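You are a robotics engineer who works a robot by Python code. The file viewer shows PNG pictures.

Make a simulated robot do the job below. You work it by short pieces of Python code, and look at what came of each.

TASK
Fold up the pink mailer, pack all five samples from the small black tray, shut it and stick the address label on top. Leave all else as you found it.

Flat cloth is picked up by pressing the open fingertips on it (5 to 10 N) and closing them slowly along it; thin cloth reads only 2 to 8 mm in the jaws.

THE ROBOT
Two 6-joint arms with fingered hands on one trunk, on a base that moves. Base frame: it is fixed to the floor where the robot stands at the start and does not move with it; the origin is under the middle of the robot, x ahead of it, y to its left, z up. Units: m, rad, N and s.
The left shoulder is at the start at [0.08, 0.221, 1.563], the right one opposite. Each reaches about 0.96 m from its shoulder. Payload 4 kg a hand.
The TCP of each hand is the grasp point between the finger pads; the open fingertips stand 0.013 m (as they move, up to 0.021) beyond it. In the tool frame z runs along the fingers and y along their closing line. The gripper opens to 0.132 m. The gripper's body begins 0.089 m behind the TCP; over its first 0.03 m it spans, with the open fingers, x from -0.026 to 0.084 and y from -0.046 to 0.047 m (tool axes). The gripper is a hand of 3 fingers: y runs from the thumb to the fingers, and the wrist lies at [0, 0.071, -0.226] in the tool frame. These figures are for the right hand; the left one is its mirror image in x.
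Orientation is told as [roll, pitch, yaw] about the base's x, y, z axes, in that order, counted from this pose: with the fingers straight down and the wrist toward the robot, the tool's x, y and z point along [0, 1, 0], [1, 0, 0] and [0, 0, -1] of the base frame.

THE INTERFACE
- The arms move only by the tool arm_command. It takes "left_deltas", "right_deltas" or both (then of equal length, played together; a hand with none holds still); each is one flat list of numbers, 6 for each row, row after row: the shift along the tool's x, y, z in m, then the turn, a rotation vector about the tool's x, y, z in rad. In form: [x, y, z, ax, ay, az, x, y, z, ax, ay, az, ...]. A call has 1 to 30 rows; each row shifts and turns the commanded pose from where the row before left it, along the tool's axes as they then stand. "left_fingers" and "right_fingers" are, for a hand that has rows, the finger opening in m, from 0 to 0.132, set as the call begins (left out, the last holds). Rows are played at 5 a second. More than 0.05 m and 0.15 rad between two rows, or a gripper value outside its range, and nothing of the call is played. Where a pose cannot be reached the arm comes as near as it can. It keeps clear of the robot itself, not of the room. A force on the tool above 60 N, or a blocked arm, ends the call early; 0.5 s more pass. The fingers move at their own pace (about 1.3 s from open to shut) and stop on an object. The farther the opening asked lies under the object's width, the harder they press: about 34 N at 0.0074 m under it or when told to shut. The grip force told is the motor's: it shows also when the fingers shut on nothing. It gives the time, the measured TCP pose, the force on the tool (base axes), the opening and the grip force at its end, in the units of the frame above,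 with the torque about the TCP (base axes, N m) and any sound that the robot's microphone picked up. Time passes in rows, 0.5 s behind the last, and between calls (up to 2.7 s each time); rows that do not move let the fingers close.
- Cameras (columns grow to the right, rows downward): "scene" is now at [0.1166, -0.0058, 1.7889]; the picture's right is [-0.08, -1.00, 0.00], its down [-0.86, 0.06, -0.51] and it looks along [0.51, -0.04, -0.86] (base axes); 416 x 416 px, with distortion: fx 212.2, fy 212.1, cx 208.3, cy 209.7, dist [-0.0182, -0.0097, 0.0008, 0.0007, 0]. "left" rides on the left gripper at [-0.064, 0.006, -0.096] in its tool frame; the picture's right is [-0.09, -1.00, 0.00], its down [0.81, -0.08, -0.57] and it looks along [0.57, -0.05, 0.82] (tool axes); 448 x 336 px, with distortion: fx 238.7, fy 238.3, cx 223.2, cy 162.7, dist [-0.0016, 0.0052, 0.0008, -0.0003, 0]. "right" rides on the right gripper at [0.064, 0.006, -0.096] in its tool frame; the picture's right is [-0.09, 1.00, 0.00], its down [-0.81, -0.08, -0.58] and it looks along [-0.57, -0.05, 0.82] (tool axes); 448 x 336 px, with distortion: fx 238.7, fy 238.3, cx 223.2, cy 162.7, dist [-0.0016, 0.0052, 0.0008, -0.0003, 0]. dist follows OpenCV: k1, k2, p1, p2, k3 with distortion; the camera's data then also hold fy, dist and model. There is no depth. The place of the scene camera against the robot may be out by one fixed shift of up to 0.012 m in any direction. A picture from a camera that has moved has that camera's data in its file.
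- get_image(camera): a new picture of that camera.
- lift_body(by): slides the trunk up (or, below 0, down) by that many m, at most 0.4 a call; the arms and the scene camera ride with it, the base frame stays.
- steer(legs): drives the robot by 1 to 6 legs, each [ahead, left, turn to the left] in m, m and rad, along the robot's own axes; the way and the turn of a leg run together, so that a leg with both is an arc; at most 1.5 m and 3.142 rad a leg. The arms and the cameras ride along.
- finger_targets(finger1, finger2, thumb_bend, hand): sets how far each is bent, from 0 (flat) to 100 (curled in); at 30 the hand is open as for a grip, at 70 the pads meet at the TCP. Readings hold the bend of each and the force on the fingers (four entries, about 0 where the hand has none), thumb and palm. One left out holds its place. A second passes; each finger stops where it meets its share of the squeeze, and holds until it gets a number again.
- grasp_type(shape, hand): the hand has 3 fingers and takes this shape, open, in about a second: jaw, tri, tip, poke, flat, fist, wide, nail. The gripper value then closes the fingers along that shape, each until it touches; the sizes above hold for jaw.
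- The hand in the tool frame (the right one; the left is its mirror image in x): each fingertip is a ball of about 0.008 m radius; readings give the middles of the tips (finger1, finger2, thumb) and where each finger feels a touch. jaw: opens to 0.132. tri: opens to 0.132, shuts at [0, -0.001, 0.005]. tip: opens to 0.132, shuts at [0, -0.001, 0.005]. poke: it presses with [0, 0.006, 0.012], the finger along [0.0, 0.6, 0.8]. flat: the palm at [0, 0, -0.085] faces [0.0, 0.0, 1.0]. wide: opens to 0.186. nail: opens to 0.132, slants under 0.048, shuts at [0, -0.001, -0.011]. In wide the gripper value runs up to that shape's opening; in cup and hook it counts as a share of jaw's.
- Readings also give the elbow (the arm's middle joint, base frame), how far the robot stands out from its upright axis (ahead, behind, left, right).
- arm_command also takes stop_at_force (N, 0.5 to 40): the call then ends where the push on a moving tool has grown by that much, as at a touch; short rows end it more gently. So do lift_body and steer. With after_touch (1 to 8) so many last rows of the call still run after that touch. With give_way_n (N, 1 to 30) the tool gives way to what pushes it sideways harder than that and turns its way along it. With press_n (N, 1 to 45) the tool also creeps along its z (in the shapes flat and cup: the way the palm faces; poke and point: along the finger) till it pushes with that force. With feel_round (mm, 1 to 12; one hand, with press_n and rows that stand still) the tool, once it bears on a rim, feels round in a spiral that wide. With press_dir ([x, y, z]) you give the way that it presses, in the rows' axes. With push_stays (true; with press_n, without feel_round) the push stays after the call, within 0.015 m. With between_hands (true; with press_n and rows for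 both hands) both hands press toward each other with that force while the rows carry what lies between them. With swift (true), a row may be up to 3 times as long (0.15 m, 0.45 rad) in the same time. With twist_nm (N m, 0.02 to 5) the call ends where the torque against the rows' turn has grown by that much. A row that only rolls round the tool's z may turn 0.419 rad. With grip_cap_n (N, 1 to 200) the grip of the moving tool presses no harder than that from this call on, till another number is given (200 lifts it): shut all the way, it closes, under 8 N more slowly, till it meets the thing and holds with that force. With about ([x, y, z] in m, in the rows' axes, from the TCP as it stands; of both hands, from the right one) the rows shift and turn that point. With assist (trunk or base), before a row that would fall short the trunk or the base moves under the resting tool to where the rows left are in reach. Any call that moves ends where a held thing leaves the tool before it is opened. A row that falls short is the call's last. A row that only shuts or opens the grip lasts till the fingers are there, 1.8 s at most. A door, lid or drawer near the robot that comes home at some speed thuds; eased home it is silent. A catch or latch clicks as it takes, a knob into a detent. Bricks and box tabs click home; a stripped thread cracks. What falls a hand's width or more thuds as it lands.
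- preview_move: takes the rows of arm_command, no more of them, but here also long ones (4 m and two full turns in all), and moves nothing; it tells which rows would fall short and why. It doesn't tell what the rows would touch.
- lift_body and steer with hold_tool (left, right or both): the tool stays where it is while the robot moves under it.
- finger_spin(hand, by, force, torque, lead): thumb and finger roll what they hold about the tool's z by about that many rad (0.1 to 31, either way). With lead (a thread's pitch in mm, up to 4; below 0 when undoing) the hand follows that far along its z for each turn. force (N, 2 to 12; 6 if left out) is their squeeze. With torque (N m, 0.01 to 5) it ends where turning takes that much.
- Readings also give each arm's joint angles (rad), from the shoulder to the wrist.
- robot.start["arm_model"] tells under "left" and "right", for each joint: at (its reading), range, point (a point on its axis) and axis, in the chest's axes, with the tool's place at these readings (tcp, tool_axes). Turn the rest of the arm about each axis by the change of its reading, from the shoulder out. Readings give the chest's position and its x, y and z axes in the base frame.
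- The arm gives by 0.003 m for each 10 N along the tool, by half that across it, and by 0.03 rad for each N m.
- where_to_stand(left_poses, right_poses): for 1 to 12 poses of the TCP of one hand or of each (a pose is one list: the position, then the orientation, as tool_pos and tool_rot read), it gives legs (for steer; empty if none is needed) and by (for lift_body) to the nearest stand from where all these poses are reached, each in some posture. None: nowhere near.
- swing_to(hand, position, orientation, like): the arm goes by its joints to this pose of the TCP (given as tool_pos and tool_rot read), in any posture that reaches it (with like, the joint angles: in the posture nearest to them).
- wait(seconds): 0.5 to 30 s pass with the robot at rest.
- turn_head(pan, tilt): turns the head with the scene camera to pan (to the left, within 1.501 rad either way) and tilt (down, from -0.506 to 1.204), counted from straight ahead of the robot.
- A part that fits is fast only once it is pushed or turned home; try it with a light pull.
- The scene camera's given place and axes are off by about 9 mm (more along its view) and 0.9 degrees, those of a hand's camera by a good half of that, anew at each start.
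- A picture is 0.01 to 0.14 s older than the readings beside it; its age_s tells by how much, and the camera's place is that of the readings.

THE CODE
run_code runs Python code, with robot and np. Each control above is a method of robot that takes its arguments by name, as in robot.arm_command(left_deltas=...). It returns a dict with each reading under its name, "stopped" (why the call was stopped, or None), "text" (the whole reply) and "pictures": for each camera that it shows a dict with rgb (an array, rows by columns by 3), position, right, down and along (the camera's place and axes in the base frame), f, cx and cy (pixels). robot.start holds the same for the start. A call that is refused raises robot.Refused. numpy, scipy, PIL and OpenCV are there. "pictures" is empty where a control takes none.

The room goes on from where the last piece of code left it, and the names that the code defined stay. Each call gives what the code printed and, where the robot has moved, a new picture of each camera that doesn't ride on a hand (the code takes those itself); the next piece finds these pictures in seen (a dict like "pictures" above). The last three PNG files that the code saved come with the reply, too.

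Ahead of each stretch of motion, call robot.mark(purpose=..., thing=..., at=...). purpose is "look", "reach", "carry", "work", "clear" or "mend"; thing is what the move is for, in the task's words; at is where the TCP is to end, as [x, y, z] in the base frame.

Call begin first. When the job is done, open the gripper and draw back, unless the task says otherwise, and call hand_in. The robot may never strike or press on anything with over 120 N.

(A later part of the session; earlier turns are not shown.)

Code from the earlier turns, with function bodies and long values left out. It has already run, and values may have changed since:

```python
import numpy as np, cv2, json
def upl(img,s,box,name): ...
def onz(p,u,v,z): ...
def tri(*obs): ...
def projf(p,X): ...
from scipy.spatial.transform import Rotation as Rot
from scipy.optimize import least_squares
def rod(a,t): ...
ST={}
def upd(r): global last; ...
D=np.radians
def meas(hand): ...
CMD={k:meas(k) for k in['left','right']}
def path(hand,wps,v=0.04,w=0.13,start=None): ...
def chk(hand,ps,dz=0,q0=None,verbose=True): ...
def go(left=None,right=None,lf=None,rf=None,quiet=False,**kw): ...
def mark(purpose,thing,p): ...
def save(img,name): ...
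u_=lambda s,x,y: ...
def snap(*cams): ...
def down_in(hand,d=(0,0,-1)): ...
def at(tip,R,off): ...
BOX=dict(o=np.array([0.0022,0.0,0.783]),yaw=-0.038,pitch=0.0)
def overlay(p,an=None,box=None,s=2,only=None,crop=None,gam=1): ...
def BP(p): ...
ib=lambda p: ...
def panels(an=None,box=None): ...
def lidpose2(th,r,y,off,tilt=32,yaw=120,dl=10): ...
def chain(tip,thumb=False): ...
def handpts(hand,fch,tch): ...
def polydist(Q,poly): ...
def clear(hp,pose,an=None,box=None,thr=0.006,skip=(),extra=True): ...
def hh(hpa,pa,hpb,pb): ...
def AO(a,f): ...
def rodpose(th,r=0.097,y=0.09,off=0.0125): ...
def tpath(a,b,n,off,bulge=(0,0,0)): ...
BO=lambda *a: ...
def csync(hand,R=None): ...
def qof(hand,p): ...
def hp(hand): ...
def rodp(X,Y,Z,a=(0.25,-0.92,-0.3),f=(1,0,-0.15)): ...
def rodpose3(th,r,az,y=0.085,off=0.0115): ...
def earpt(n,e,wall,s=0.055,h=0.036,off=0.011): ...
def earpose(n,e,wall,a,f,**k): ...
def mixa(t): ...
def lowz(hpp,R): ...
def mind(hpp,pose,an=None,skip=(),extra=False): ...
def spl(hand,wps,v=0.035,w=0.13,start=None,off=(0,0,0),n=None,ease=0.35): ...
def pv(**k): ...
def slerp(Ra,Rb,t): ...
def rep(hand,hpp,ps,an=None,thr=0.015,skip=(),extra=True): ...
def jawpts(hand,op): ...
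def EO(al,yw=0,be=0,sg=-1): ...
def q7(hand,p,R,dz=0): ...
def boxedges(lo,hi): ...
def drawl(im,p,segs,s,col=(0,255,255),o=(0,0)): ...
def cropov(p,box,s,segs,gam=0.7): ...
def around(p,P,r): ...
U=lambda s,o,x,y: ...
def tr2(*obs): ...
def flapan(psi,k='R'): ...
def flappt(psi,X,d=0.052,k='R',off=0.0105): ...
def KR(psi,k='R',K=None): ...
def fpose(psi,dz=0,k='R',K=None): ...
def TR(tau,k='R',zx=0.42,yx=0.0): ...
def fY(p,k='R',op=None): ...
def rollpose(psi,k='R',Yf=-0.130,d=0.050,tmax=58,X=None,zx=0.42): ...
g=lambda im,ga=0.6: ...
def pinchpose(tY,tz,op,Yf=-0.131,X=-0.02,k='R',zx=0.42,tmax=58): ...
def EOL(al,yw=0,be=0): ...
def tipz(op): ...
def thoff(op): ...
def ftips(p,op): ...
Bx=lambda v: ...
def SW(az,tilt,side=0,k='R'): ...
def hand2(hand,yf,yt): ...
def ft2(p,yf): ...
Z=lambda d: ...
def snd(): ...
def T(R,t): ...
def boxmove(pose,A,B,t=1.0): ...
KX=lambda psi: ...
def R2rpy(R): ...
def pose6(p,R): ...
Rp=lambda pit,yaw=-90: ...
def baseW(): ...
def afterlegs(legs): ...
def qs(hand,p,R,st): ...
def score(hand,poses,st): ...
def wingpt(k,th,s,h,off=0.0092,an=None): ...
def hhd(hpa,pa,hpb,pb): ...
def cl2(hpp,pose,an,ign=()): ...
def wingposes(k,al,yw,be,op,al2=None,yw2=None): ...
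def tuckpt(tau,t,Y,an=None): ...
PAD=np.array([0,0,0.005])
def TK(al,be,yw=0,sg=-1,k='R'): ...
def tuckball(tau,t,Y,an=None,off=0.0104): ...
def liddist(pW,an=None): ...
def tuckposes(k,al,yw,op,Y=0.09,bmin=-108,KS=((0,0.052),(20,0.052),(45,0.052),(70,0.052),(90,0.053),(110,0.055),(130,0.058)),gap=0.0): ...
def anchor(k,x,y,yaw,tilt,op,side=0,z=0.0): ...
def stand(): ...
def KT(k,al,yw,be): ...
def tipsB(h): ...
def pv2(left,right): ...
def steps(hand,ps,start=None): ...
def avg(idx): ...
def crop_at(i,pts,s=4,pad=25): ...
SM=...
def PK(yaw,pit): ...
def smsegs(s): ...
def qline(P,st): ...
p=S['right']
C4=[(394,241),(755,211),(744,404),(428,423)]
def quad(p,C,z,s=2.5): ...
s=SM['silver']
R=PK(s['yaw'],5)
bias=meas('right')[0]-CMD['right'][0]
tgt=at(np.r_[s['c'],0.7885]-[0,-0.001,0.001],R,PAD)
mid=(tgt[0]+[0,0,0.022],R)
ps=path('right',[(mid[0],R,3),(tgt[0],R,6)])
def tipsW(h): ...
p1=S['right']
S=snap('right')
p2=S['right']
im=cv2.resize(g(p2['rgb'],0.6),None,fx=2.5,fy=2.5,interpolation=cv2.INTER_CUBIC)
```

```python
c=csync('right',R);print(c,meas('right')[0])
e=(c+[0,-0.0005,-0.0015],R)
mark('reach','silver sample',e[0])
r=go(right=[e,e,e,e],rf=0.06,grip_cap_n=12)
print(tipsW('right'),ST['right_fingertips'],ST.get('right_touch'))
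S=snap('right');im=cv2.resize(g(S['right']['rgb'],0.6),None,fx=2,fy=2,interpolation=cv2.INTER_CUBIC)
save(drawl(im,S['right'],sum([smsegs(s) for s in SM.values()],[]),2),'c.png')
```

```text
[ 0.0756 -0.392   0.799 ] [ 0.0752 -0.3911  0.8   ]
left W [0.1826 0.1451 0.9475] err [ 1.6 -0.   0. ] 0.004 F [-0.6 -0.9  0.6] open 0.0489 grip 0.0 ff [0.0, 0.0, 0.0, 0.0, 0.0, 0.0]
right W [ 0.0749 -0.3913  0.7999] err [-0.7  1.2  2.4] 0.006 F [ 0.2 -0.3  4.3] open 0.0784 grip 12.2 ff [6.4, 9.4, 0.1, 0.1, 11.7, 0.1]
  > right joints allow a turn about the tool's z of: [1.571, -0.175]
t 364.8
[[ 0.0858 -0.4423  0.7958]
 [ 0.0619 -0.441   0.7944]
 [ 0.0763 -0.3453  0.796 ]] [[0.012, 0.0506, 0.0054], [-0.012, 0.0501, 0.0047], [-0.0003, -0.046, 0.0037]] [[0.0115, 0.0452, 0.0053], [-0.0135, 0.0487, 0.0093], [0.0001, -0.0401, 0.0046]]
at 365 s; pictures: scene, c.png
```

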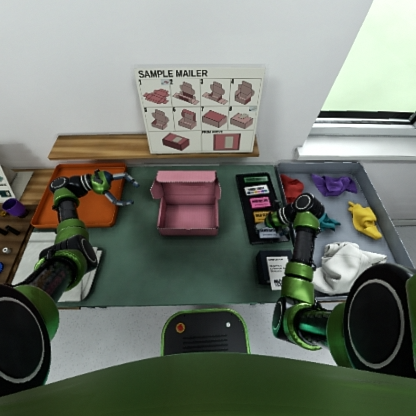

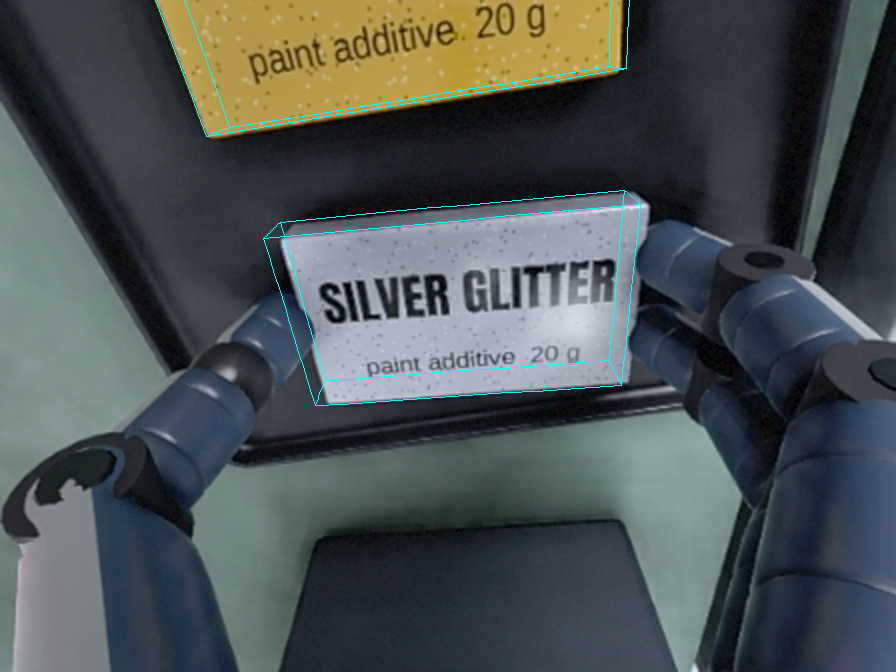

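```python
ZF=0.786
def withsample(h,s,Rg,cW):
    """add sample edge points (tool frame) to a hand model; Rg,cW: grasp pose"""
    R=rod([0,0,1],D(s['yaw']));pts=[]
    for a,b in smsegs(s):
        for t in np.linspace(0,1,4):pts.append(np.r_[(a*(1-t)+b*t-cW)@Rg,0.0])
    return np.vstack([h[0],pts]),h[1]+['smp']*len(pts)
def placepose(hs,pit,Xnear,zsup,Y=0.0,gap=0.0005):
    R=PK(np.degrees(BOX['yaw']),pit);P=hs[0][[n=='smp' for n in hs[1]],:3]@R.T@rod([0,0,1],BOX['yaw'])
    lo=P[P[:,2]<P[:,2].min()+0.002]
    return (BP((Xnear-lo[:,0].min(),Y-(P[:,1].max()+P[:,1].min())/2,zsup+gap-P[:,2].min())),R)
def via(s):
    by=np.degrees(BOX['yaw']);x=s['c'][0]
    w=[(np.array([0.085+0.3*(x-0.075),-0.305,0.875+0.03*(x>0.2)]),PK(by,22))]
    return w+[(BP((-0.058,-0.135,0.113)),PK(by,27)),(BP((-0.045,-0.02,0.103)),PK(by,26))]
def report(hs,ps,ign=(('base',''),),hand='right',thr=12):
    for i,p_ in enumerate(ps):
        c=cl2(hs,p_,{},ign=ign);o=clear(hs,p_,thr=0.008,skip=list(panels()))
        if c[0]<thr or o:print(' ',i,ib(p_[0]).round(3),c,o)
    print('n',len(ps),steps(hand,ps));return chk(hand,ps)[0]
s=SM['silver'];s['c']=s['c']+[0.001,-0.002];s['L']=0.085;s['W']=0.05
pm,Rm_=meas('right');hs=withsample(hp('right'),s,Rm_,pm)
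PL=placepose(hs,20,-0.002,0.0);print(ib(PL[0]))
wps=[(pm+[0,0,0.008],R),(pm+[0,0.012,0.04],PK(s['yaw'],11))]+via(s)+[(PL[0]+Bx((-0.02,0,0.035)),PK(np.degrees(BOX['yaw']),22)),(PL[0]+[0,0,0.006],PL[1]),PL]
ps=spl('right',wps,v=0.034,w=0.13,ease=0.3)
report(hs,ps);print(pv(right=ps))
```

```text
[0.0168 0.0033 0.0202]
  8 [-0.056 -0.103  0.112] (10.6, 's1R/smp') []
  9 [-0.053 -0.065  0.11 ] (7.9, 's1R/smp') []
  15 [0.017 0.003 0.02 ] (15.5, 'lid/cam') ['table/smp 3']
n 16 (np.float64(0.038), 0.074)
right n 16 min margin 0.16 at 0 max step 0.13 q end [-0.43  0.19  0.    1.48  0.54 -1.09  1.81]
{'right': 'ok'}
at 365 s; pictures: scene
```

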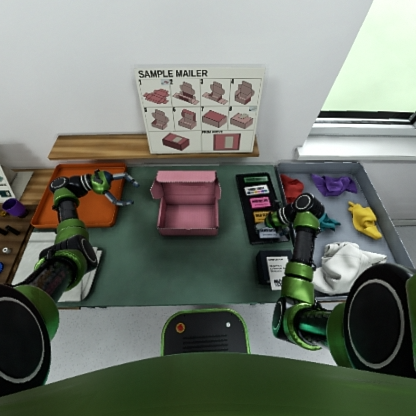

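```python
def via(s):
    by=np.degrees(BOX['yaw']);x=s['c'][0]
    w=[(np.array([0.085+0.3*(x-0.075),-0.305,0.88+0.02*(x>0.2)]),PK(by,22))]
    return w+[(BP((-0.058,-0.135,0.122)),PK(by,28)),(BP((-0.05,-0.025,0.117)),PK(by,28))]
def carry(s,hs,PL,pit,dx=-0.02):
    pm,Rm_=meas('right');R=CMD['right'][1];by=np.degrees(BOX['yaw'])
    wps=[(pm+[0,0,0.008],R),(pm+[0,0.008,0.04],PK(s['yaw'],11))]+via(s)+[(PL[0]+Bx((dx,0,0.04)),PK(by,(pit+26)/2)),(PL[0]+[0,0,0.007],PL[1]),PL]
    return spl('right',wps,v=0.036,w=0.13,ease=0.7)
ps=carry(s,hs,PL,20);m=report(hs,ps,thr=18);ok=pv(right=ps);print(ok,[round(ib(p_[0])[2],4) for p_ in ps[-4:]])
def look(extra=()):
    global S
    S=snap()
    im=overlay(S['right'],s=2,gam=0.65,only=['base','F','B','s2L','s2R'])
    save(drawl(im,S['right'],sum([smsegs(s) for s in SM.values()],[])+list(extra),2),'c.png')
    save(overlay(S['scene'],s=5,crop=(110,130,310,290),gam=0.8,only=['base','lid']),'a.png')
if ok['right']=='ok':
    mark('carry','silver sample',PL[0])
    r=go(right=ps);look();print(ib(meas('right')[0]))
```

```text
0 [-0.075 -0.329  0.025] (99, '') ['tray/f2d -2']
  13 [-0.035 -0.009  0.101] (14.6, 'tuck/cam') []
  17 [0.017 0.003 0.027] (15.1, 'lid/cam') []
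  18 [0.017 0.003 0.02 ] (15.5, 'lid/cam') ['table/smp 3']
n 19 (np.float64(0.039), 0.064)
right n 19 min margin 0.16 at 1 max step 0.13 q end [-0.43  0.19  0.    1.48  0.54 -1.09  1.81]
{'right': 'ok'} [np.float64(0.0569), np.float64(0.0393), np.float64(0.0268), np.float64(0.0202)]
STOPPED: stopped in row 4 (right hand): the held thing left the tool; the commanded pose is now the measured one
left W [0.182  0.1449 0.9459] err [ 1.1 -0.3 -1.6] 0.003 F [-0.4  0.2  0.3] open 0.0489 grip 0.1 ff [0.0, 0.0, 0.0, 0.0, 0.0, 0.0]
right W [ 0.0744 -0.3883  0.8191] err [ -99.  -326.9   16.4] 0.230 F [ 0.4 -0.3  0.7] open 0.0598 grip 0.0 ff [0.0, 0.0, 0.0, 0.0, 0.0, 0.0]
  > right joints allow a turn about the tool's z of: [1.571, -0.175]
  > stopped in row 4 (right hand): the held thing left the tool; the commanded pose is now the measured one
t 365.9
[-0.0754 -0.3256  0.0366]
at 366 s; pictures: scene, c.png, a.png
```

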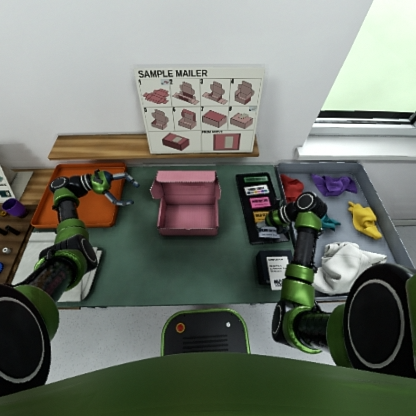

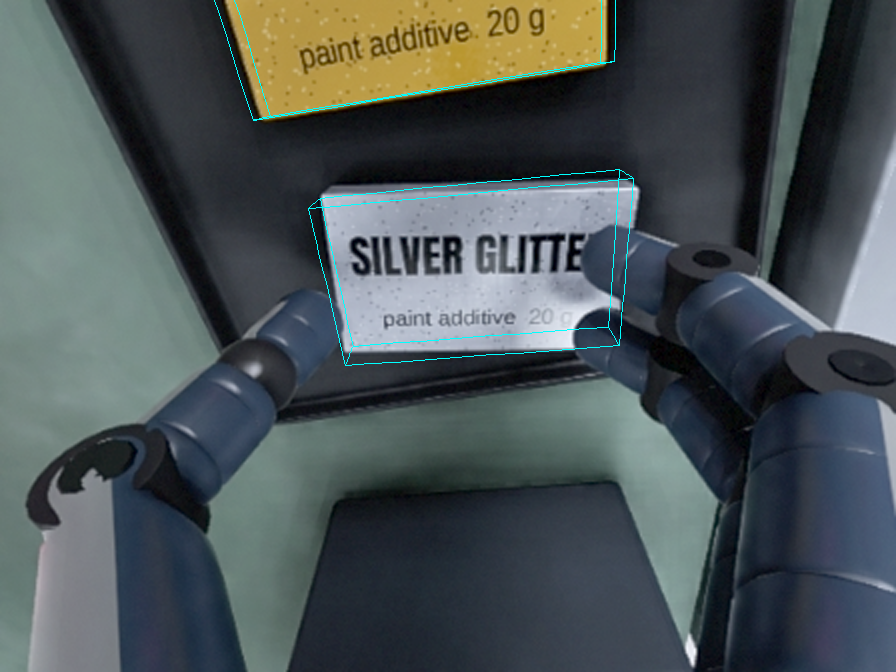

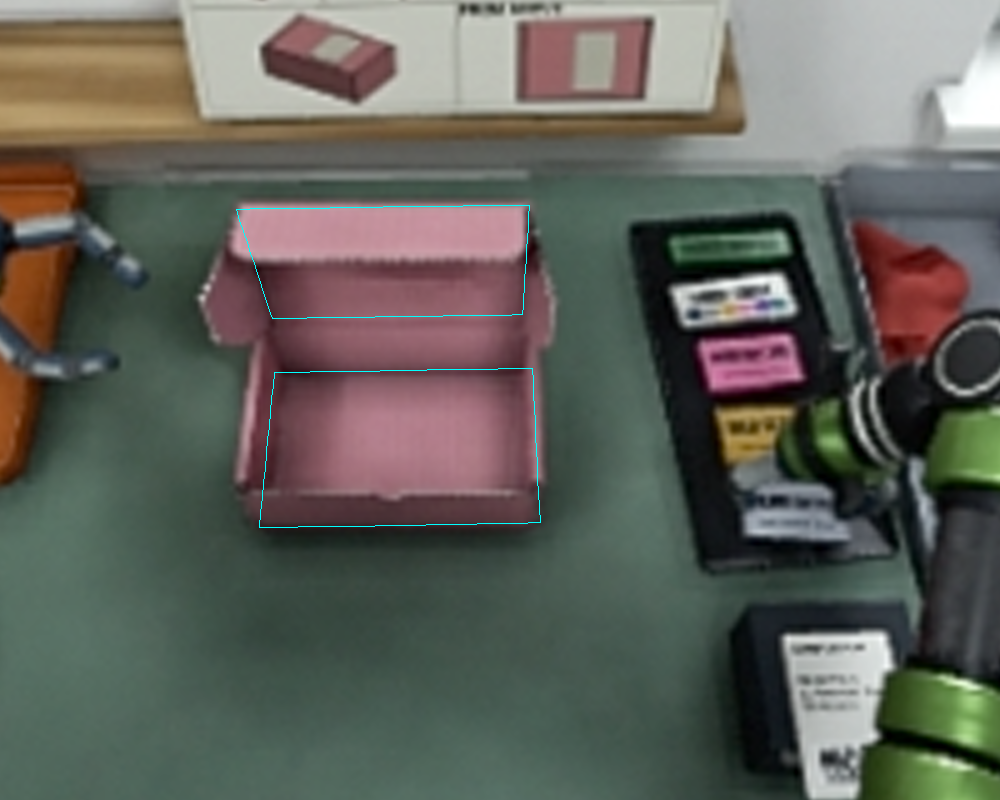

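```python
p3=S['right']
upl(g(p3['rgb'],0.6),5,(140,70,340,200),'b.png')
Q,d=quad(p3,[(321,194),(639,187),(627,350),(346,351)],0.7965,2);print(d,Q.round(4))
# triangulate top corners of the first two views, and the gold's near corners over three views
for a,b in (((394,241),(333,300)),((755,211),(797,260)),((744,404),(774,484)),((428,423),(397,506))):
    X,e=tri((p1,*u_(2.5,*a)),(p2,*u_(2.5,*b)));print(X.round(4),np.round(e,4))
for a,b in (((345,138),(261,176)),((737,80),(779,92))):
    X,e=tri((p1,*u_(2.5,*a)),(p2,*u_(2.5,*b)));print('gold',X.round(4),np.round(e,4))
```

```text
{'c': array([ 0.077 , -0.3972]), 'L': np.float64(0.0856), 'W': np.float64(0.0495), 'yaw': np.float64(-6.3)} [[ 0.1061 -0.357   0.7965]
 [ 0.0973 -0.4401  0.7965]
 [ 0.0473 -0.4393  0.7965]
 [ 0.0573 -0.3523  0.7965]]
[ 0.1022 -0.3503  0.7936] [0. 0.]
[ 0.1004 -0.4359  0.7985] [0.0001 0.0001]
[ 0.0487 -0.4353  0.7954] [0.0001 0.0001]
[ 0.0487 -0.3466  0.7903] [0.0006 0.0006]
gold [ 0.1258 -0.345   0.7936] [0.0002 0.0002]
gold [ 0.1274 -0.4307  0.801 ] [0.0001 0.0001]
at 366 s; pictures: b.png
```

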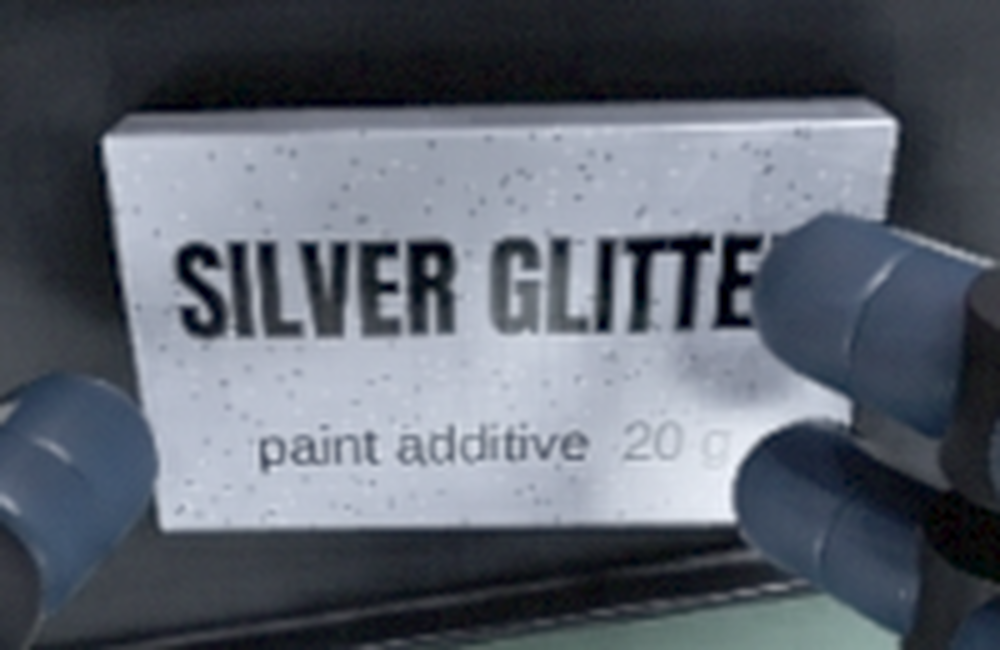

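```python
s=SM['silver'];s.update(c=np.array([0.0772,-0.3972]),yaw=-6.3,t=0.011)
R=PK(s['yaw'],0);csync('right',meas('right')[1])
gp=at(np.r_[s['c']+[0,0.0005],0.7945],R,PAD)
ps=path('right',[(gp[0]+[0,0,0.019],R,2),(gp[0]+[0,0,0.005],R,2),(gp[0]+[0,0,-0.0005],R,2)])
print(pv(right=ps));chk('right',ps)
mark('mend','silver sample',gp[0])
r=go(right=ps,rf=0.097);print(tipsW('right'),ST.get('right_touch'))
S=snap('right');im=cv2.resize(g(S['right']['rgb'],0.6),None,fx=2,fy=2,interpolation=cv2.INTER_CUBIC)
save(drawl(im,S['right'],sum([smsegs(s) for s in SM.values()],[]),2),'c.png')
```

```text
{'right': 'ok'}
right n 6 min margin 0.13 at 1 max step 0.06 q end [ 0.36  0.05  0.    1.67  0.71 -1.84  1.5 ]
left W [0.1824 0.1455 0.9458] err [ 1.4  0.3 -1.7] 0.003 F [-0.6 -0.2 -0.8] open 0.0489 grip 0.1 ff [0.0, 0.1, 0.0, 0.0, 0.0, 0.1]
right W [ 0.0761 -0.3956  0.8003] err [-1.1  1.1  1.3] 0.005 F [-0.1  0.9 -0.2] open 0.097 grip 0.0 ff [0.1, 0.0, 0.0, 0.0, 0.1, 0.0]
  > right joints allow a turn about the tool's z of: [1.396, -0.175]
t 367.7
[[ 0.0827 -0.4525  0.7948]
 [ 0.0579 -0.45    0.7955]
 [ 0.0824 -0.3372  0.7961]] [[0.0115, 0.0452, 0.0053], [-0.0135, 0.0487, 0.0093], [0.0001, -0.0401, 0.0046]]
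at 368 s; pictures: scene, c.png
```

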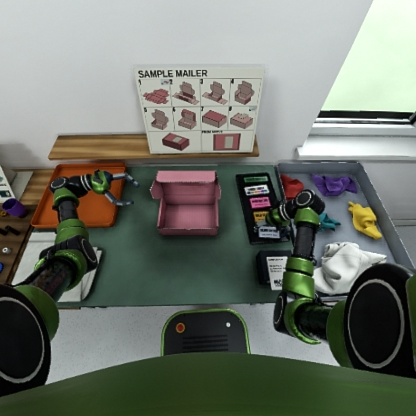

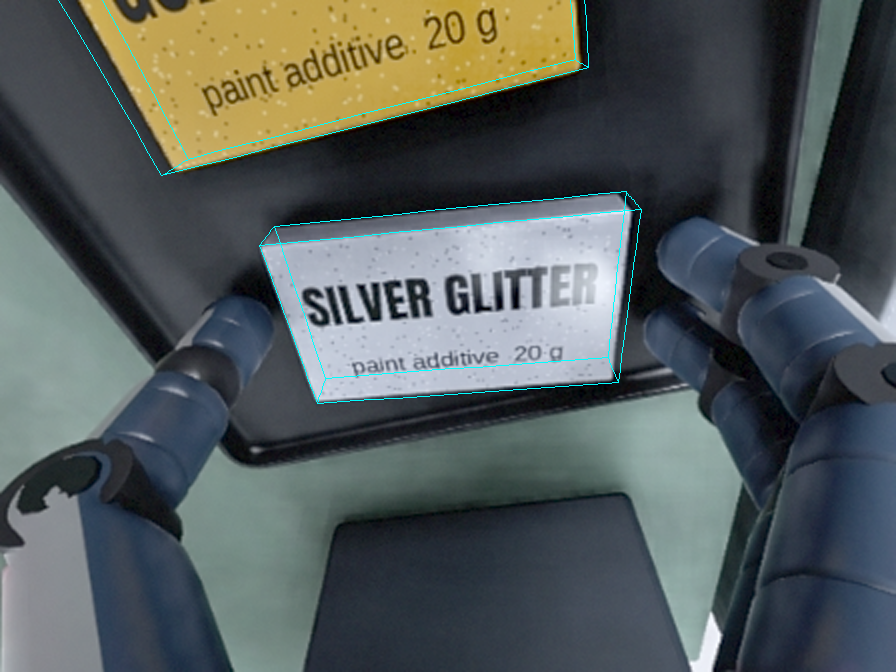

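```python
r=go(right=[CMD['right']]*3,press_n=5,press_dir=down_in('right'));print(tipsW('right'),last.get('right_touch'))
csync('right',R);print(CMD['right'][0])
if ST['right_contact_force'][2]>2 and meas('right')[0][2]<0.8:
    r=go(right=[CMD['right']]*4,rf=0.06,grip_cap_n=5,press_n=4,press_dir=down_in('right'));print(tipsW('right'),ST['right_fingertips'],last.get('right_touch'))
    csync('right',R);print(CMD['right'][0])
S=snap('right');im=cv2.resize(g(S['right']['rgb'],0.6),None,fx=2,fy=2,interpolation=cv2.INTER_CUBIC)
save(drawl(im,S['right'],sum([smsegs(s) for s in SM.values()],[]),2),'c.png')
```

```text
left W [0.182  0.1457 0.9458] err [ 1.1  0.5 -1.7] 0.003 F [-0.7 -0.1 -0.5] open 0.0489 grip 0.2 ff [0.0, 0.0, 0.0, 0.0, 0.1, 0.0]
right W [ 0.0767 -0.3964  0.7974] err [-0.5  0.3 -1.6] 0.007 F [-0.2  0.4  4.7] open 0.0968 grip 0.0 ff [2.6, 1.7, 0.0, 0.0, 0.3, 0.0]
  > right joints allow a turn about the tool's z of: [1.396, -0.175]
t 368.4
[[ 0.0822 -0.4551  0.793 ]
 [ 0.0585 -0.4507  0.7928]
 [ 0.0831 -0.3379  0.793 ]] [[0.0097, 0.0599, 0.0142], [-0.0129, 0.06, 0.0135], None]
[ 0.077  -0.3969  0.7942]
left W [0.1825 0.1455 0.9457] err [ 1.5  0.4 -1.8] 0.002 F [ 1.5 -0.2 -1.3] open 0.0489 grip 0.0 ff [0.0, 0.0, 0.0, 0.0, 0.0, 0.0]
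right W [ 0.0773 -0.3965  0.7978] err [0.3 0.4 3.6] 0.007 F [1.3 0.8 4.2] open 0.0803 grip 4.9 ff [3.0, 5.5, 0.0, 0.1, 5.4, 0.0]
  > right joints allow a turn about the tool's z of: [1.396, -0.175]
t 369.6
[[ 0.0835 -0.4469  0.7932]
 [ 0.0602 -0.4427  0.7933]
 [ 0.0825 -0.3473  0.7927]] [[0.0118, 0.0493, 0.0049], [-0.0118, 0.0478, 0.0047], [-0.0004, -0.0495, 0.0049]] [[0.0108, 0.0454, 0.0071], [-0.0118, 0.046, 0.0087], [-0.0004, -0.0425, 0.0058]]
[ 0.0774 -0.3967  0.7962]
at 370 s; pictures: scene, c.png
```

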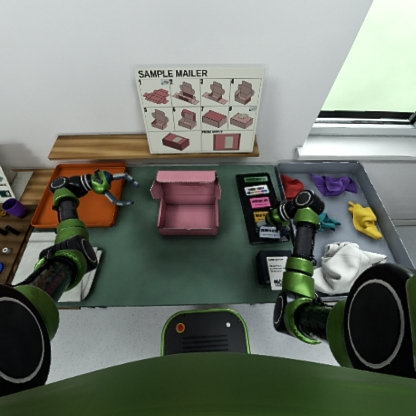

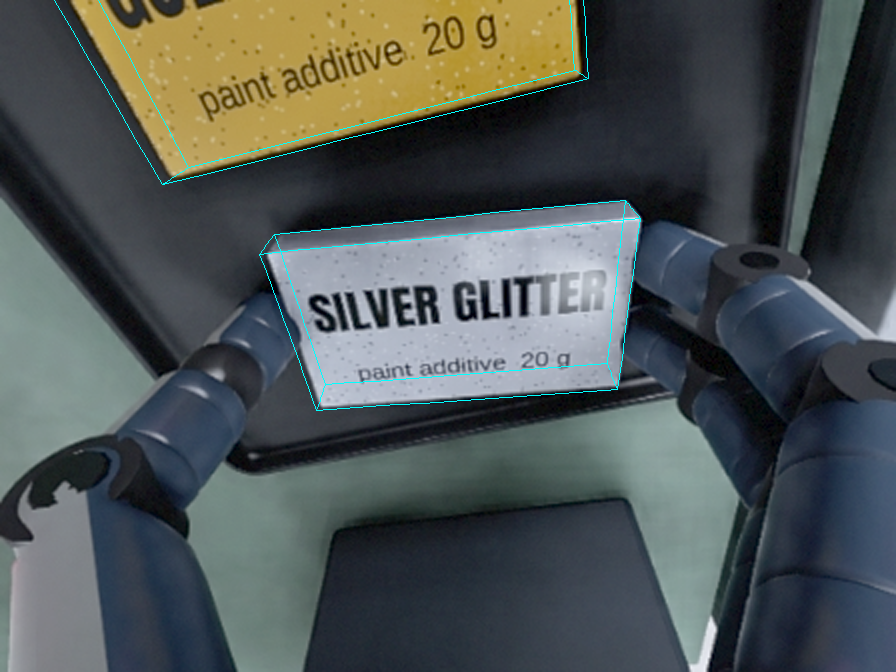

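```python
ZF=0.7845
def carry(s,hs,PL,pit,dx=-0.02,v=0.034):
    pm,Rm_=meas('right');R=CMD['right'][1];by=np.degrees(BOX['yaw'])
    lift=[(np.r_[CMD['right'][0][:2],pm[2]+dz],R) for dz in(0.003,0.010,0.020)]
    wps=[(pm+[0,0.008,0.045],PK(s['yaw'],7))]+via(s)+[(PL[0]+Bx((dx,0,0.035)),PK(by,(pit+28)/2)),(PL[0]+[0,0,0.007],PL[1]),PL]
    return lift+spl('right',wps,start=lift[-1],v=v,w=0.13,ease=0.55)
pm,Rm_=meas('right');s['c']=pm[:2].copy();hs=withsample(hp('right'),s,Rm_,pm)
PL=placepose(hs,19,-0.002,0.0);print(ib(PL[0]))
ps=carry(s,hs,PL,19);m=report(hs,ps,thr=16);ok=pv(right=ps);print(ok,[round(ib(p_[0])[2],4) for p_ in ps[-4:]])
if ok['right']=='ok':
    mark('carry','silver sample',PL[0])
    r=go(right=ps);look();print(ib(meas('right')[0]))
```

```text
[ 0.0175 -0.      0.0213]
  0 [-0.072 -0.334  0.018] (99, '') ['table/smp 7', 'tray/f1d -7']
  1 [-0.072 -0.334  0.025] (99, '') ['tray/f1d -0']
  19 [ 0.017 -0.     0.031] (13.4, 'lid/cam') []
  20 [ 0.018 -0.     0.021] (12.5, 'lid/cam') ['table/smp 3']
n 21 (np.float64(0.037), 0.084)
right n 21 min margin 0.13 at 2 max step 0.12 q end [-0.42  0.2   0.    1.48  0.54 -1.12  1.82]
{'right': 'ok'} [np.float64(0.0646), np.float64(0.0463), np.float64(0.0312), np.float64(0.0213)]
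left W [0.1822 0.146  0.9456] err [ 1.3  0.8 -1.9] 0.003 F [0.2 0.2 0.6] open 0.0489 grip 0.1 ff [0.2, 0.0, 0.1, 0.1, 0.0, 0.1]
right W [ 0.1743 -0.0638  0.8027] err [ 0.2  1.  -1.1] 0.004 F [0.5 0.2 1.5] open 0.0803 grip 5.1 ff [2.3, 2.9, 0.1, 0.0, 5.2, 0.0]
  > right joints allow a turn about the tool's z of: [0.873, -5.236]
t 374.4
[0.0177 0.001  0.0202]
at 374 s; pictures: scene, c.png, a.png
```

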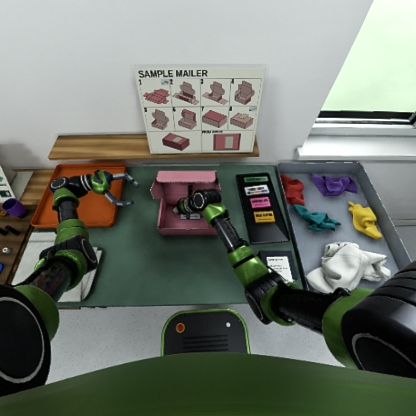

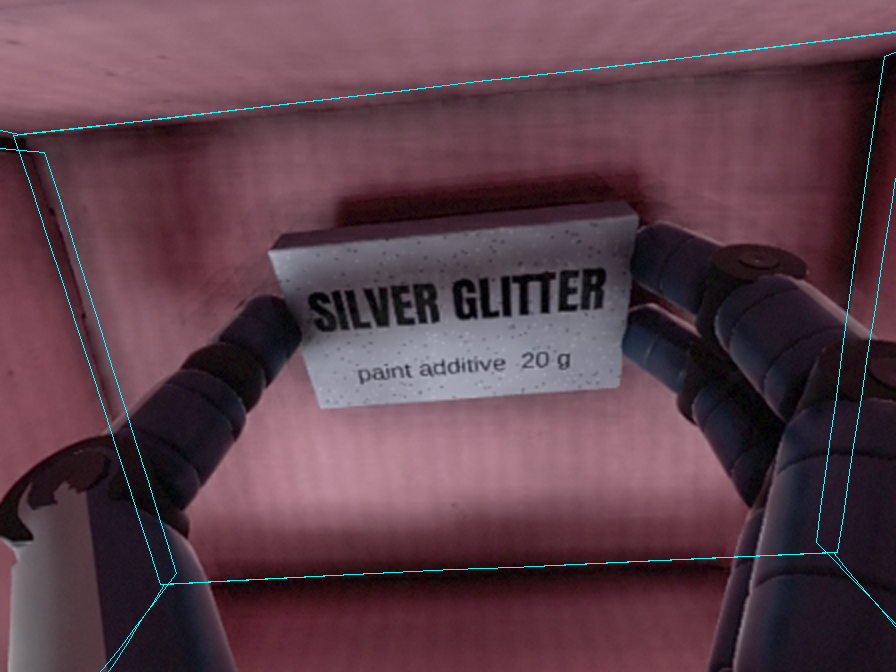

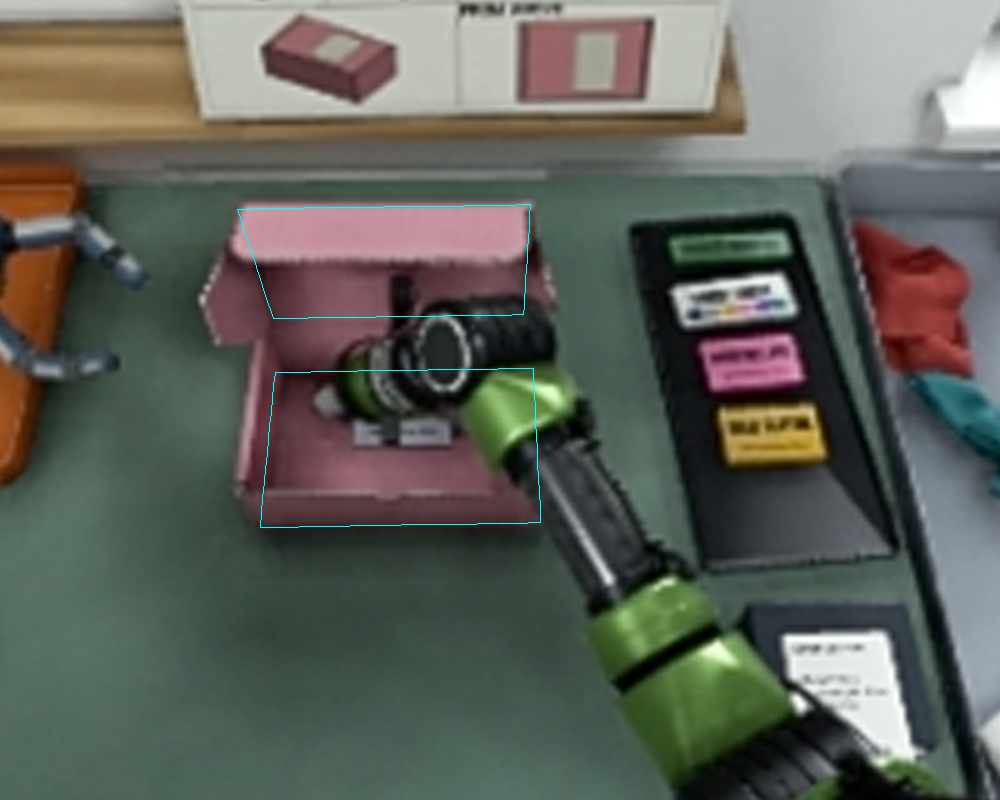

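```python
def fetch(s,op,zc=0.7945,hover=None,dx=-0.02):
    by=np.degrees(BOX['yaw']);c0=CMD['right'];R=PK(s['yaw'],0);g0=np.r_[s['c'],zc]
    wps=[(c0[0]+Bx((dx,0,0.04)),slerp(c0[1],PK(by,28),0.6))]+[(p_+[0,0,-0.008],R_) for p_,R_ in via(s)[::-1]]+[(g0+[0,0.006,0.047],PK(s['yaw'],5))]
    if hover:return [c0]+spl('right',wps[:-1]+[(g0+[0,0,hover],PK(s['yaw'],3))],v=0.038,w=0.13,ease=0.5)
    ps=[c0]+spl('right',wps+[(g0+[0,0,0.02],R)],v=0.038,w=0.13,ease=0.4)
    return ps+[(g0+[0,0,dz],R) for dz in(0.010,0.004,0.0)]
s=SM['gold'];s.update(c=np.array([0.1517,-0.3885]),L=0.085,W=0.05,t=0.011);SM['rose'].update(L=0.085,W=0.05,t=0.011)
ps=fetch(s,0.098);m=report(jawpts('right',0.098),ps,thr=16);ok=pv(right=ps);print(ok)
if ok['right']=='ok':
    mark('reach','gold sample',ps[-1][0])
    r=go(right=ps,rf=0.098);del SM['silver'];look();print(tipsW('right'),last.get('right_touch'))
```

```text
0 [ 0.018 -0.     0.021] (12.5, 'lid/cam') ['table/f2d 7']
  5 [-0.053 -0.04   0.111] (15.3, 's1R/f2d') []
  15 [ 0.002 -0.324  0.032] (99, '') ['tray/f1d 6']
  16 [ 0.002 -0.324  0.022] (99, '') ['tray/f1d -4']
  17 [ 0.002 -0.324  0.016] (99, '') ['table/f1d 5', 'tray/f1d -8']
  18 [ 0.002 -0.324  0.012] (99, '') ['table/f1d 1', 'tray/f1d -8']
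n 19 (np.float64(0.042), 0.1)
right n 19 min margin 0.14 at 14 max step 0.15 q end [ 0.3   0.27  0.    1.39  0.69 -1.82  1.41]
{'right': 'ok'}
left W [0.1818 0.1452 0.9469] err [ 0.9  0.1 -0.6] 0.003 F [ 0.6 -0.7  0.4] open 0.0489 grip 0.0 ff [0.1, 0.0, 0.1, 0.0, 0.1, 0.0]
right W [ 0.151  -0.3876  0.7965] err [-0.7  0.9  2. ] 0.010 F [-0.5  1.1  6.9] open 0.0969 grip 0.1 ff [2.6, 3.5, 0.0, 0.0, 0.8, 0.0]
  > right joints allow a turn about the tool's z of: [1.571, -0.349]
t 379.4
[[ 0.163  -0.4435  0.7926]
 [ 0.1393 -0.4445  0.7919]
 [ 0.1513 -0.3299  0.7922]] [[0.0114, 0.0613, 0.0135], [-0.012, 0.0609, 0.0128], [-0.0019, -0.0632, 0.0128]]
at 379 s; pictures: scene, c.png, a.png
```

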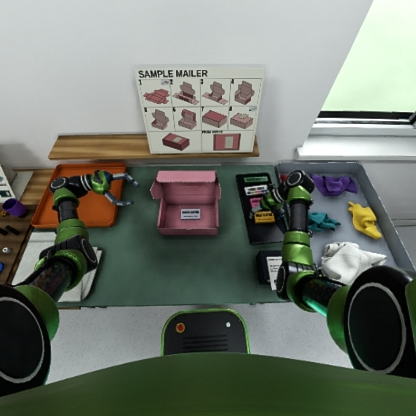

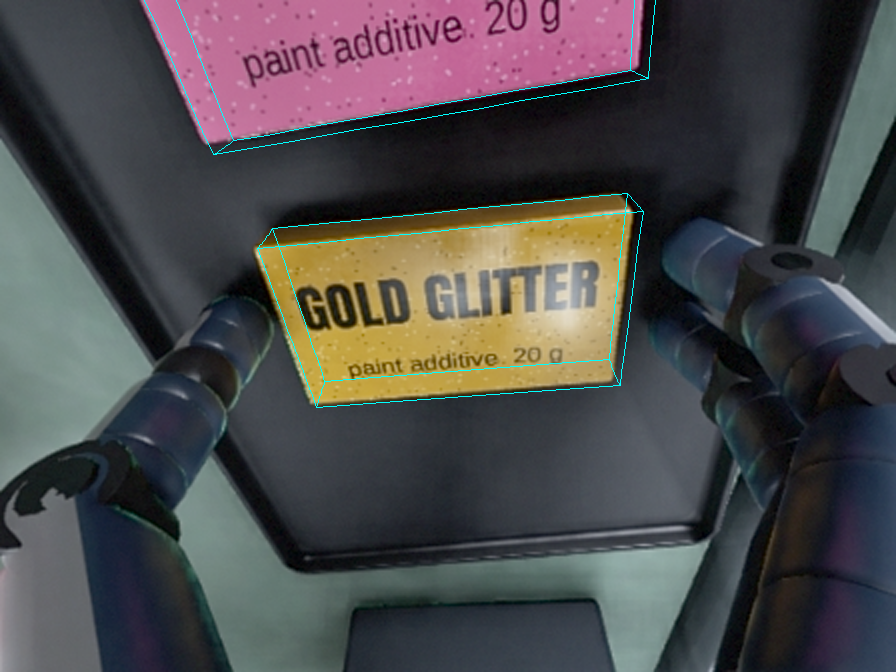

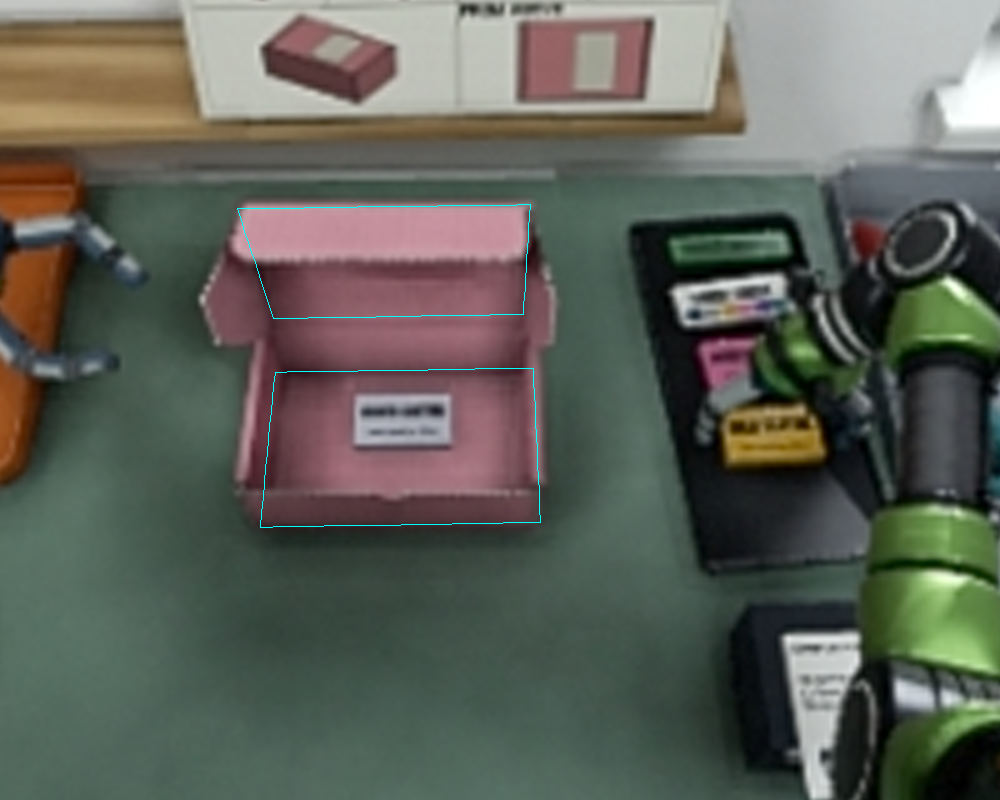

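```python
def scq(C,z,o=(110,130),sc=5):
    Q=np.array([ib(onz(S['scene'],*(np.array(u_(sc,*c))+o),z)) for c in C]);return Q.round(4)
print(scq([(354,394),(451,393),(451,442),(355,443)],0.7935))
print('rose',[onz(S['right'],*u_(2,*c),0.7955).round(4) for c in((207,144),(639,67))])
def grab(s,name,close,cap=5,pn=4):
    R=CMD['right'][1]
    r=go(right=[CMD['right']]*4,rf=close,grip_cap_n=cap,press_n=pn,press_dir=down_in('right'),quiet=True)
    csync('right',R);print('open',ST['right_opening'],'grip',ST['right_grip_force'],ST['right_finger forces'],tipsW('right').tolist(),r['stopped'])
    return abs(ST['right_opening']-(s['L']-0.0045))<0.004 and ST['right_grip_force']>3
def put(s,name,pit,Xn,zs,Y=0.0,dx=-0.02):
    global hs,PL,ps
    pm,Rm_=meas('right');s['c']=np.array([s['c'][0],tipsW('right')[:,1]@[0.25,0.25,0.5]]);hs=withsample(hp('right'),s,Rm_,pm)
    PL=placepose(hs,pit,Xn,zs,Y,gap=0.001);print(ib(PL[0]))
    ps=carry(s,hs,PL,pit,dx);m=report(hs,ps,thr=12);ok=pv(right=ps);print(ok)
    if ok['right']=='ok':
        mark('carry',name,PL[0]);r=go(right=ps);look();print(ib(meas('right')[0]))
pr_=S['right']
if grab(s,'gold sample',0.06):put(s,'gold sample',20,0.002,0.011)
```

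```text
[[ 0.045   0.0429  0.011 ]
 [ 0.0444 -0.0432  0.011 ]
 [-0.0051 -0.043   0.011 ]
 [-0.0045  0.0398  0.011 ]]
rose [array([ 0.1992, -0.343 ,  0.7955]), array([ 0.205 , -0.4262,  0.7955])]
open 0.0818 grip 4.6 [4.1, 3.9, 0.0, 0.1, 5.0, 0.0] [[0.1634, -0.4366, 0.7943], [0.14, -0.4365, 0.7945], [0.1501, -0.3385, 0.7946]] None
[ 0.0203 -0.0002  0.0341]
  0 [ 0.001 -0.324  0.02 ] (99, '') ['table/smp 7', 'tray/f1d -6']
  1 [ 0.001 -0.324  0.027] (99, '') ['tray/smp 0']
  16 [-0.027 -0.007  0.097] (10.6, 'tuck/cam') []
  19 [ 0.02  -0.     0.044] (11.9, 'lid/cam') []
  20 [ 0.02  -0.     0.034] (11.2, 'lid/cam') []
n 21 (np.float64(0.037), 0.078)
right n 21 min margin 0.14 at 2 max step 0.12 q end [-0.43  0.2   0.    1.51  0.53 -1.13  1.83]
{'right': 'ok'}
STOPPED: stopped in row 16 (right hand): the held thing left the tool; the commanded pose is now the measured one
left W [0.1812 0.1437 0.9469] err [ 0.3 -1.5 -0.6] 0.003 F [ 0.2 -1.4  0.5] open 0.0489 grip 0.0 ff [0.0, 0.0, 0.0, 0.0, 0.0, 0.1]
right W [ 0.1005 -0.1193  0.9027] err [-76.3 -54.4  86.1] 0.138 F [ 0.3 -1.4 -1.1] open 0.0601 grip 5.1 ff [0.0, 0.0, 0.0, 0.0, 0.1, 0.0]
  > right joints allow a turn about the tool's z of: [0.873, -1.047]
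  > stopped in row 16 (right hand): the held thing left the tool; the commanded pose is now the measured one
t 384.0
[-0.0549 -0.0561  0.1202]
at 384 s; pictures: scene, c.png, a.png
```

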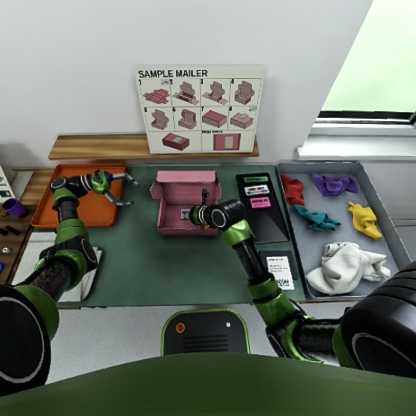

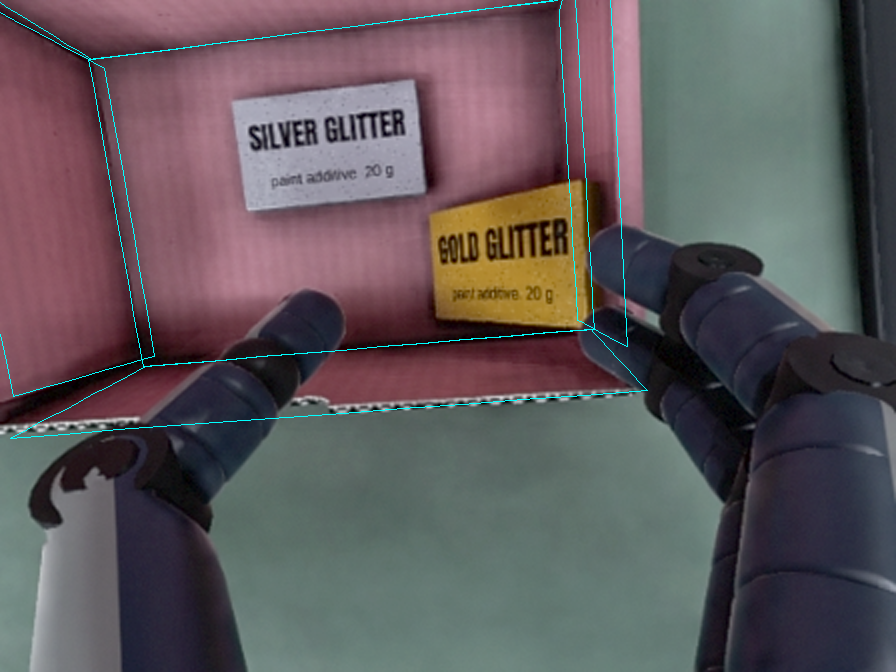

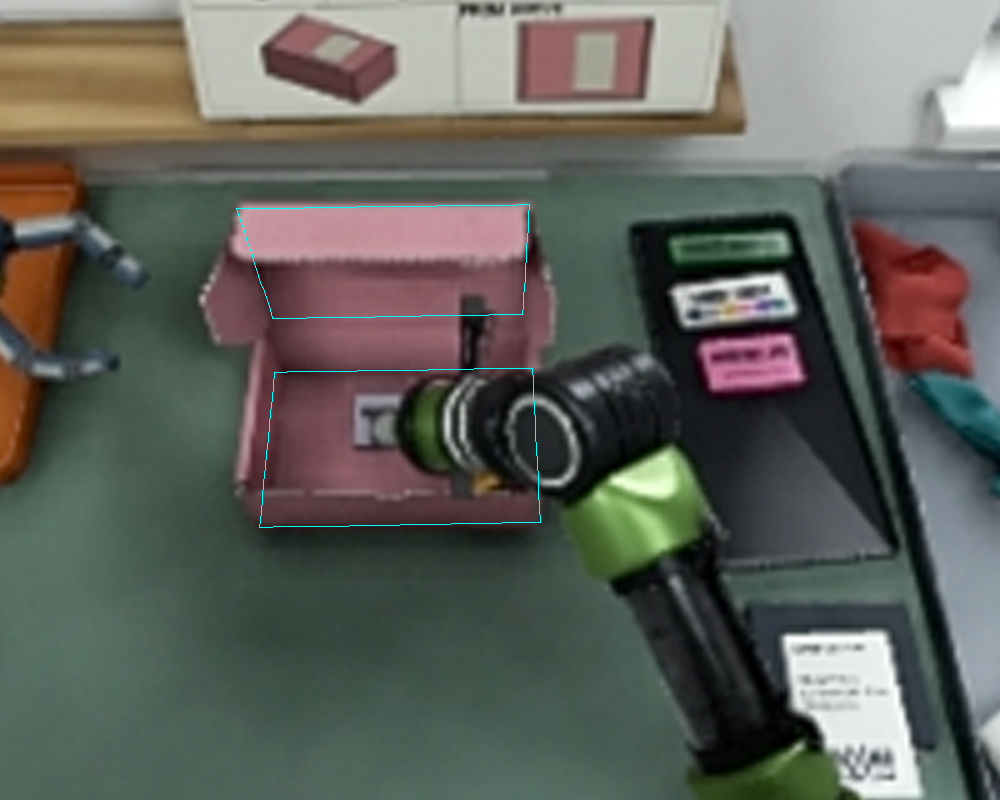

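```python
print(snd(),last['text'][-300:])
pg=S['right'];upl(g(pg['rgb'],0.6),7,(190,70,330,205),'b.png')
def pnp(p,C,L,W,sc=2,off=(0,0),x0=None):
    loc=np.array([[W/2,L/2,0],[W/2,-L/2,0],[-W/2,-L/2,0],[-W/2,L/2,0]]);uv=np.array([u_(sc,*c) for c in C])+off
    def f(x):return (projf(p,loc@Rot.from_rotvec(x[3:]).as_matrix().T+x[:3])-uv).ravel()
    r=least_squares(f,x0);R=Rot.from_rotvec(r.x[3:]).as_matrix();return r.x[:3],R,loc@R.T+r.x[:3],r.fun
c,Rg,Q,res=pnp(pg,[(430,213),(585,180),(580,328),(436,318)],0.085,0.05,x0=np.r_[BP((-0.04,-0.08,0.03)),-0.6,0,0])
print(ib(c).round(4),[ib(q).round(4) for q in Q],res.round(1),Rot.from_matrix(Rg).as_euler('xyz',degrees=True))
print('bottom',[ib(q-Rg[:,2]*0.011).round(4) for q in Q])
c2,R2,Q2,res=pnp(pg,[(233,101),(415,80),(426,193),(246,210)],0.085,0.05,x0=np.r_[BP((0.02,0,0.011)),0,0,0]);print('silver',[ib(q).round(4) for q in Q2],res.round(1))
save(overlay(S['left'],s=2,gam=0.7),'a.png')
```

```text
[]  out: [0.665, 0.29, 0.529, 0.315]
chest position: [0.2221, 0.152, 1.3797]
chest axes: [[0.9659, -0.2588, -0.002], [0.2588, 0.9659, -0.0003], [0.002, -0.0002, 1.0]]
head pan, tilt: [-0.075, 1.028]
stopped in row 16 (right hand): the held thing left the tool; the commanded pose is now the measured one
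[-0.0393 -0.0698  0.0404] [array([-0.0137, -0.0435,  0.0075]), array([-0.0151, -0.0999,  0.071 ]), array([-0.0649, -0.0962,  0.0732]), array([-0.0635, -0.0397,  0.0097])] [ 1.  -0.1 -1.   0.1  1.   0.2 -1.  -0.2] [-48.4016   2.5178  -5.4696]
bottom [array([-0.0146, -0.0516,  0.0002]), array([-0.016 , -0.1081,  0.0637]), array([-0.0658, -0.1044,  0.0659]), array([-0.0644, -0.0479,  0.0024])]
silver [array([0.0453, 0.043 , 0.0124]), array([ 0.0449, -0.042 ,  0.012 ]), array([-0.0051, -0.0418,  0.0139]), array([-0.0047,  0.0432,  0.0143])] [-0.1 -0.1  0.2  0.1 -0.3 -0.2  0.1  0.2]
at 384 s; pictures: b.png, a.png
```

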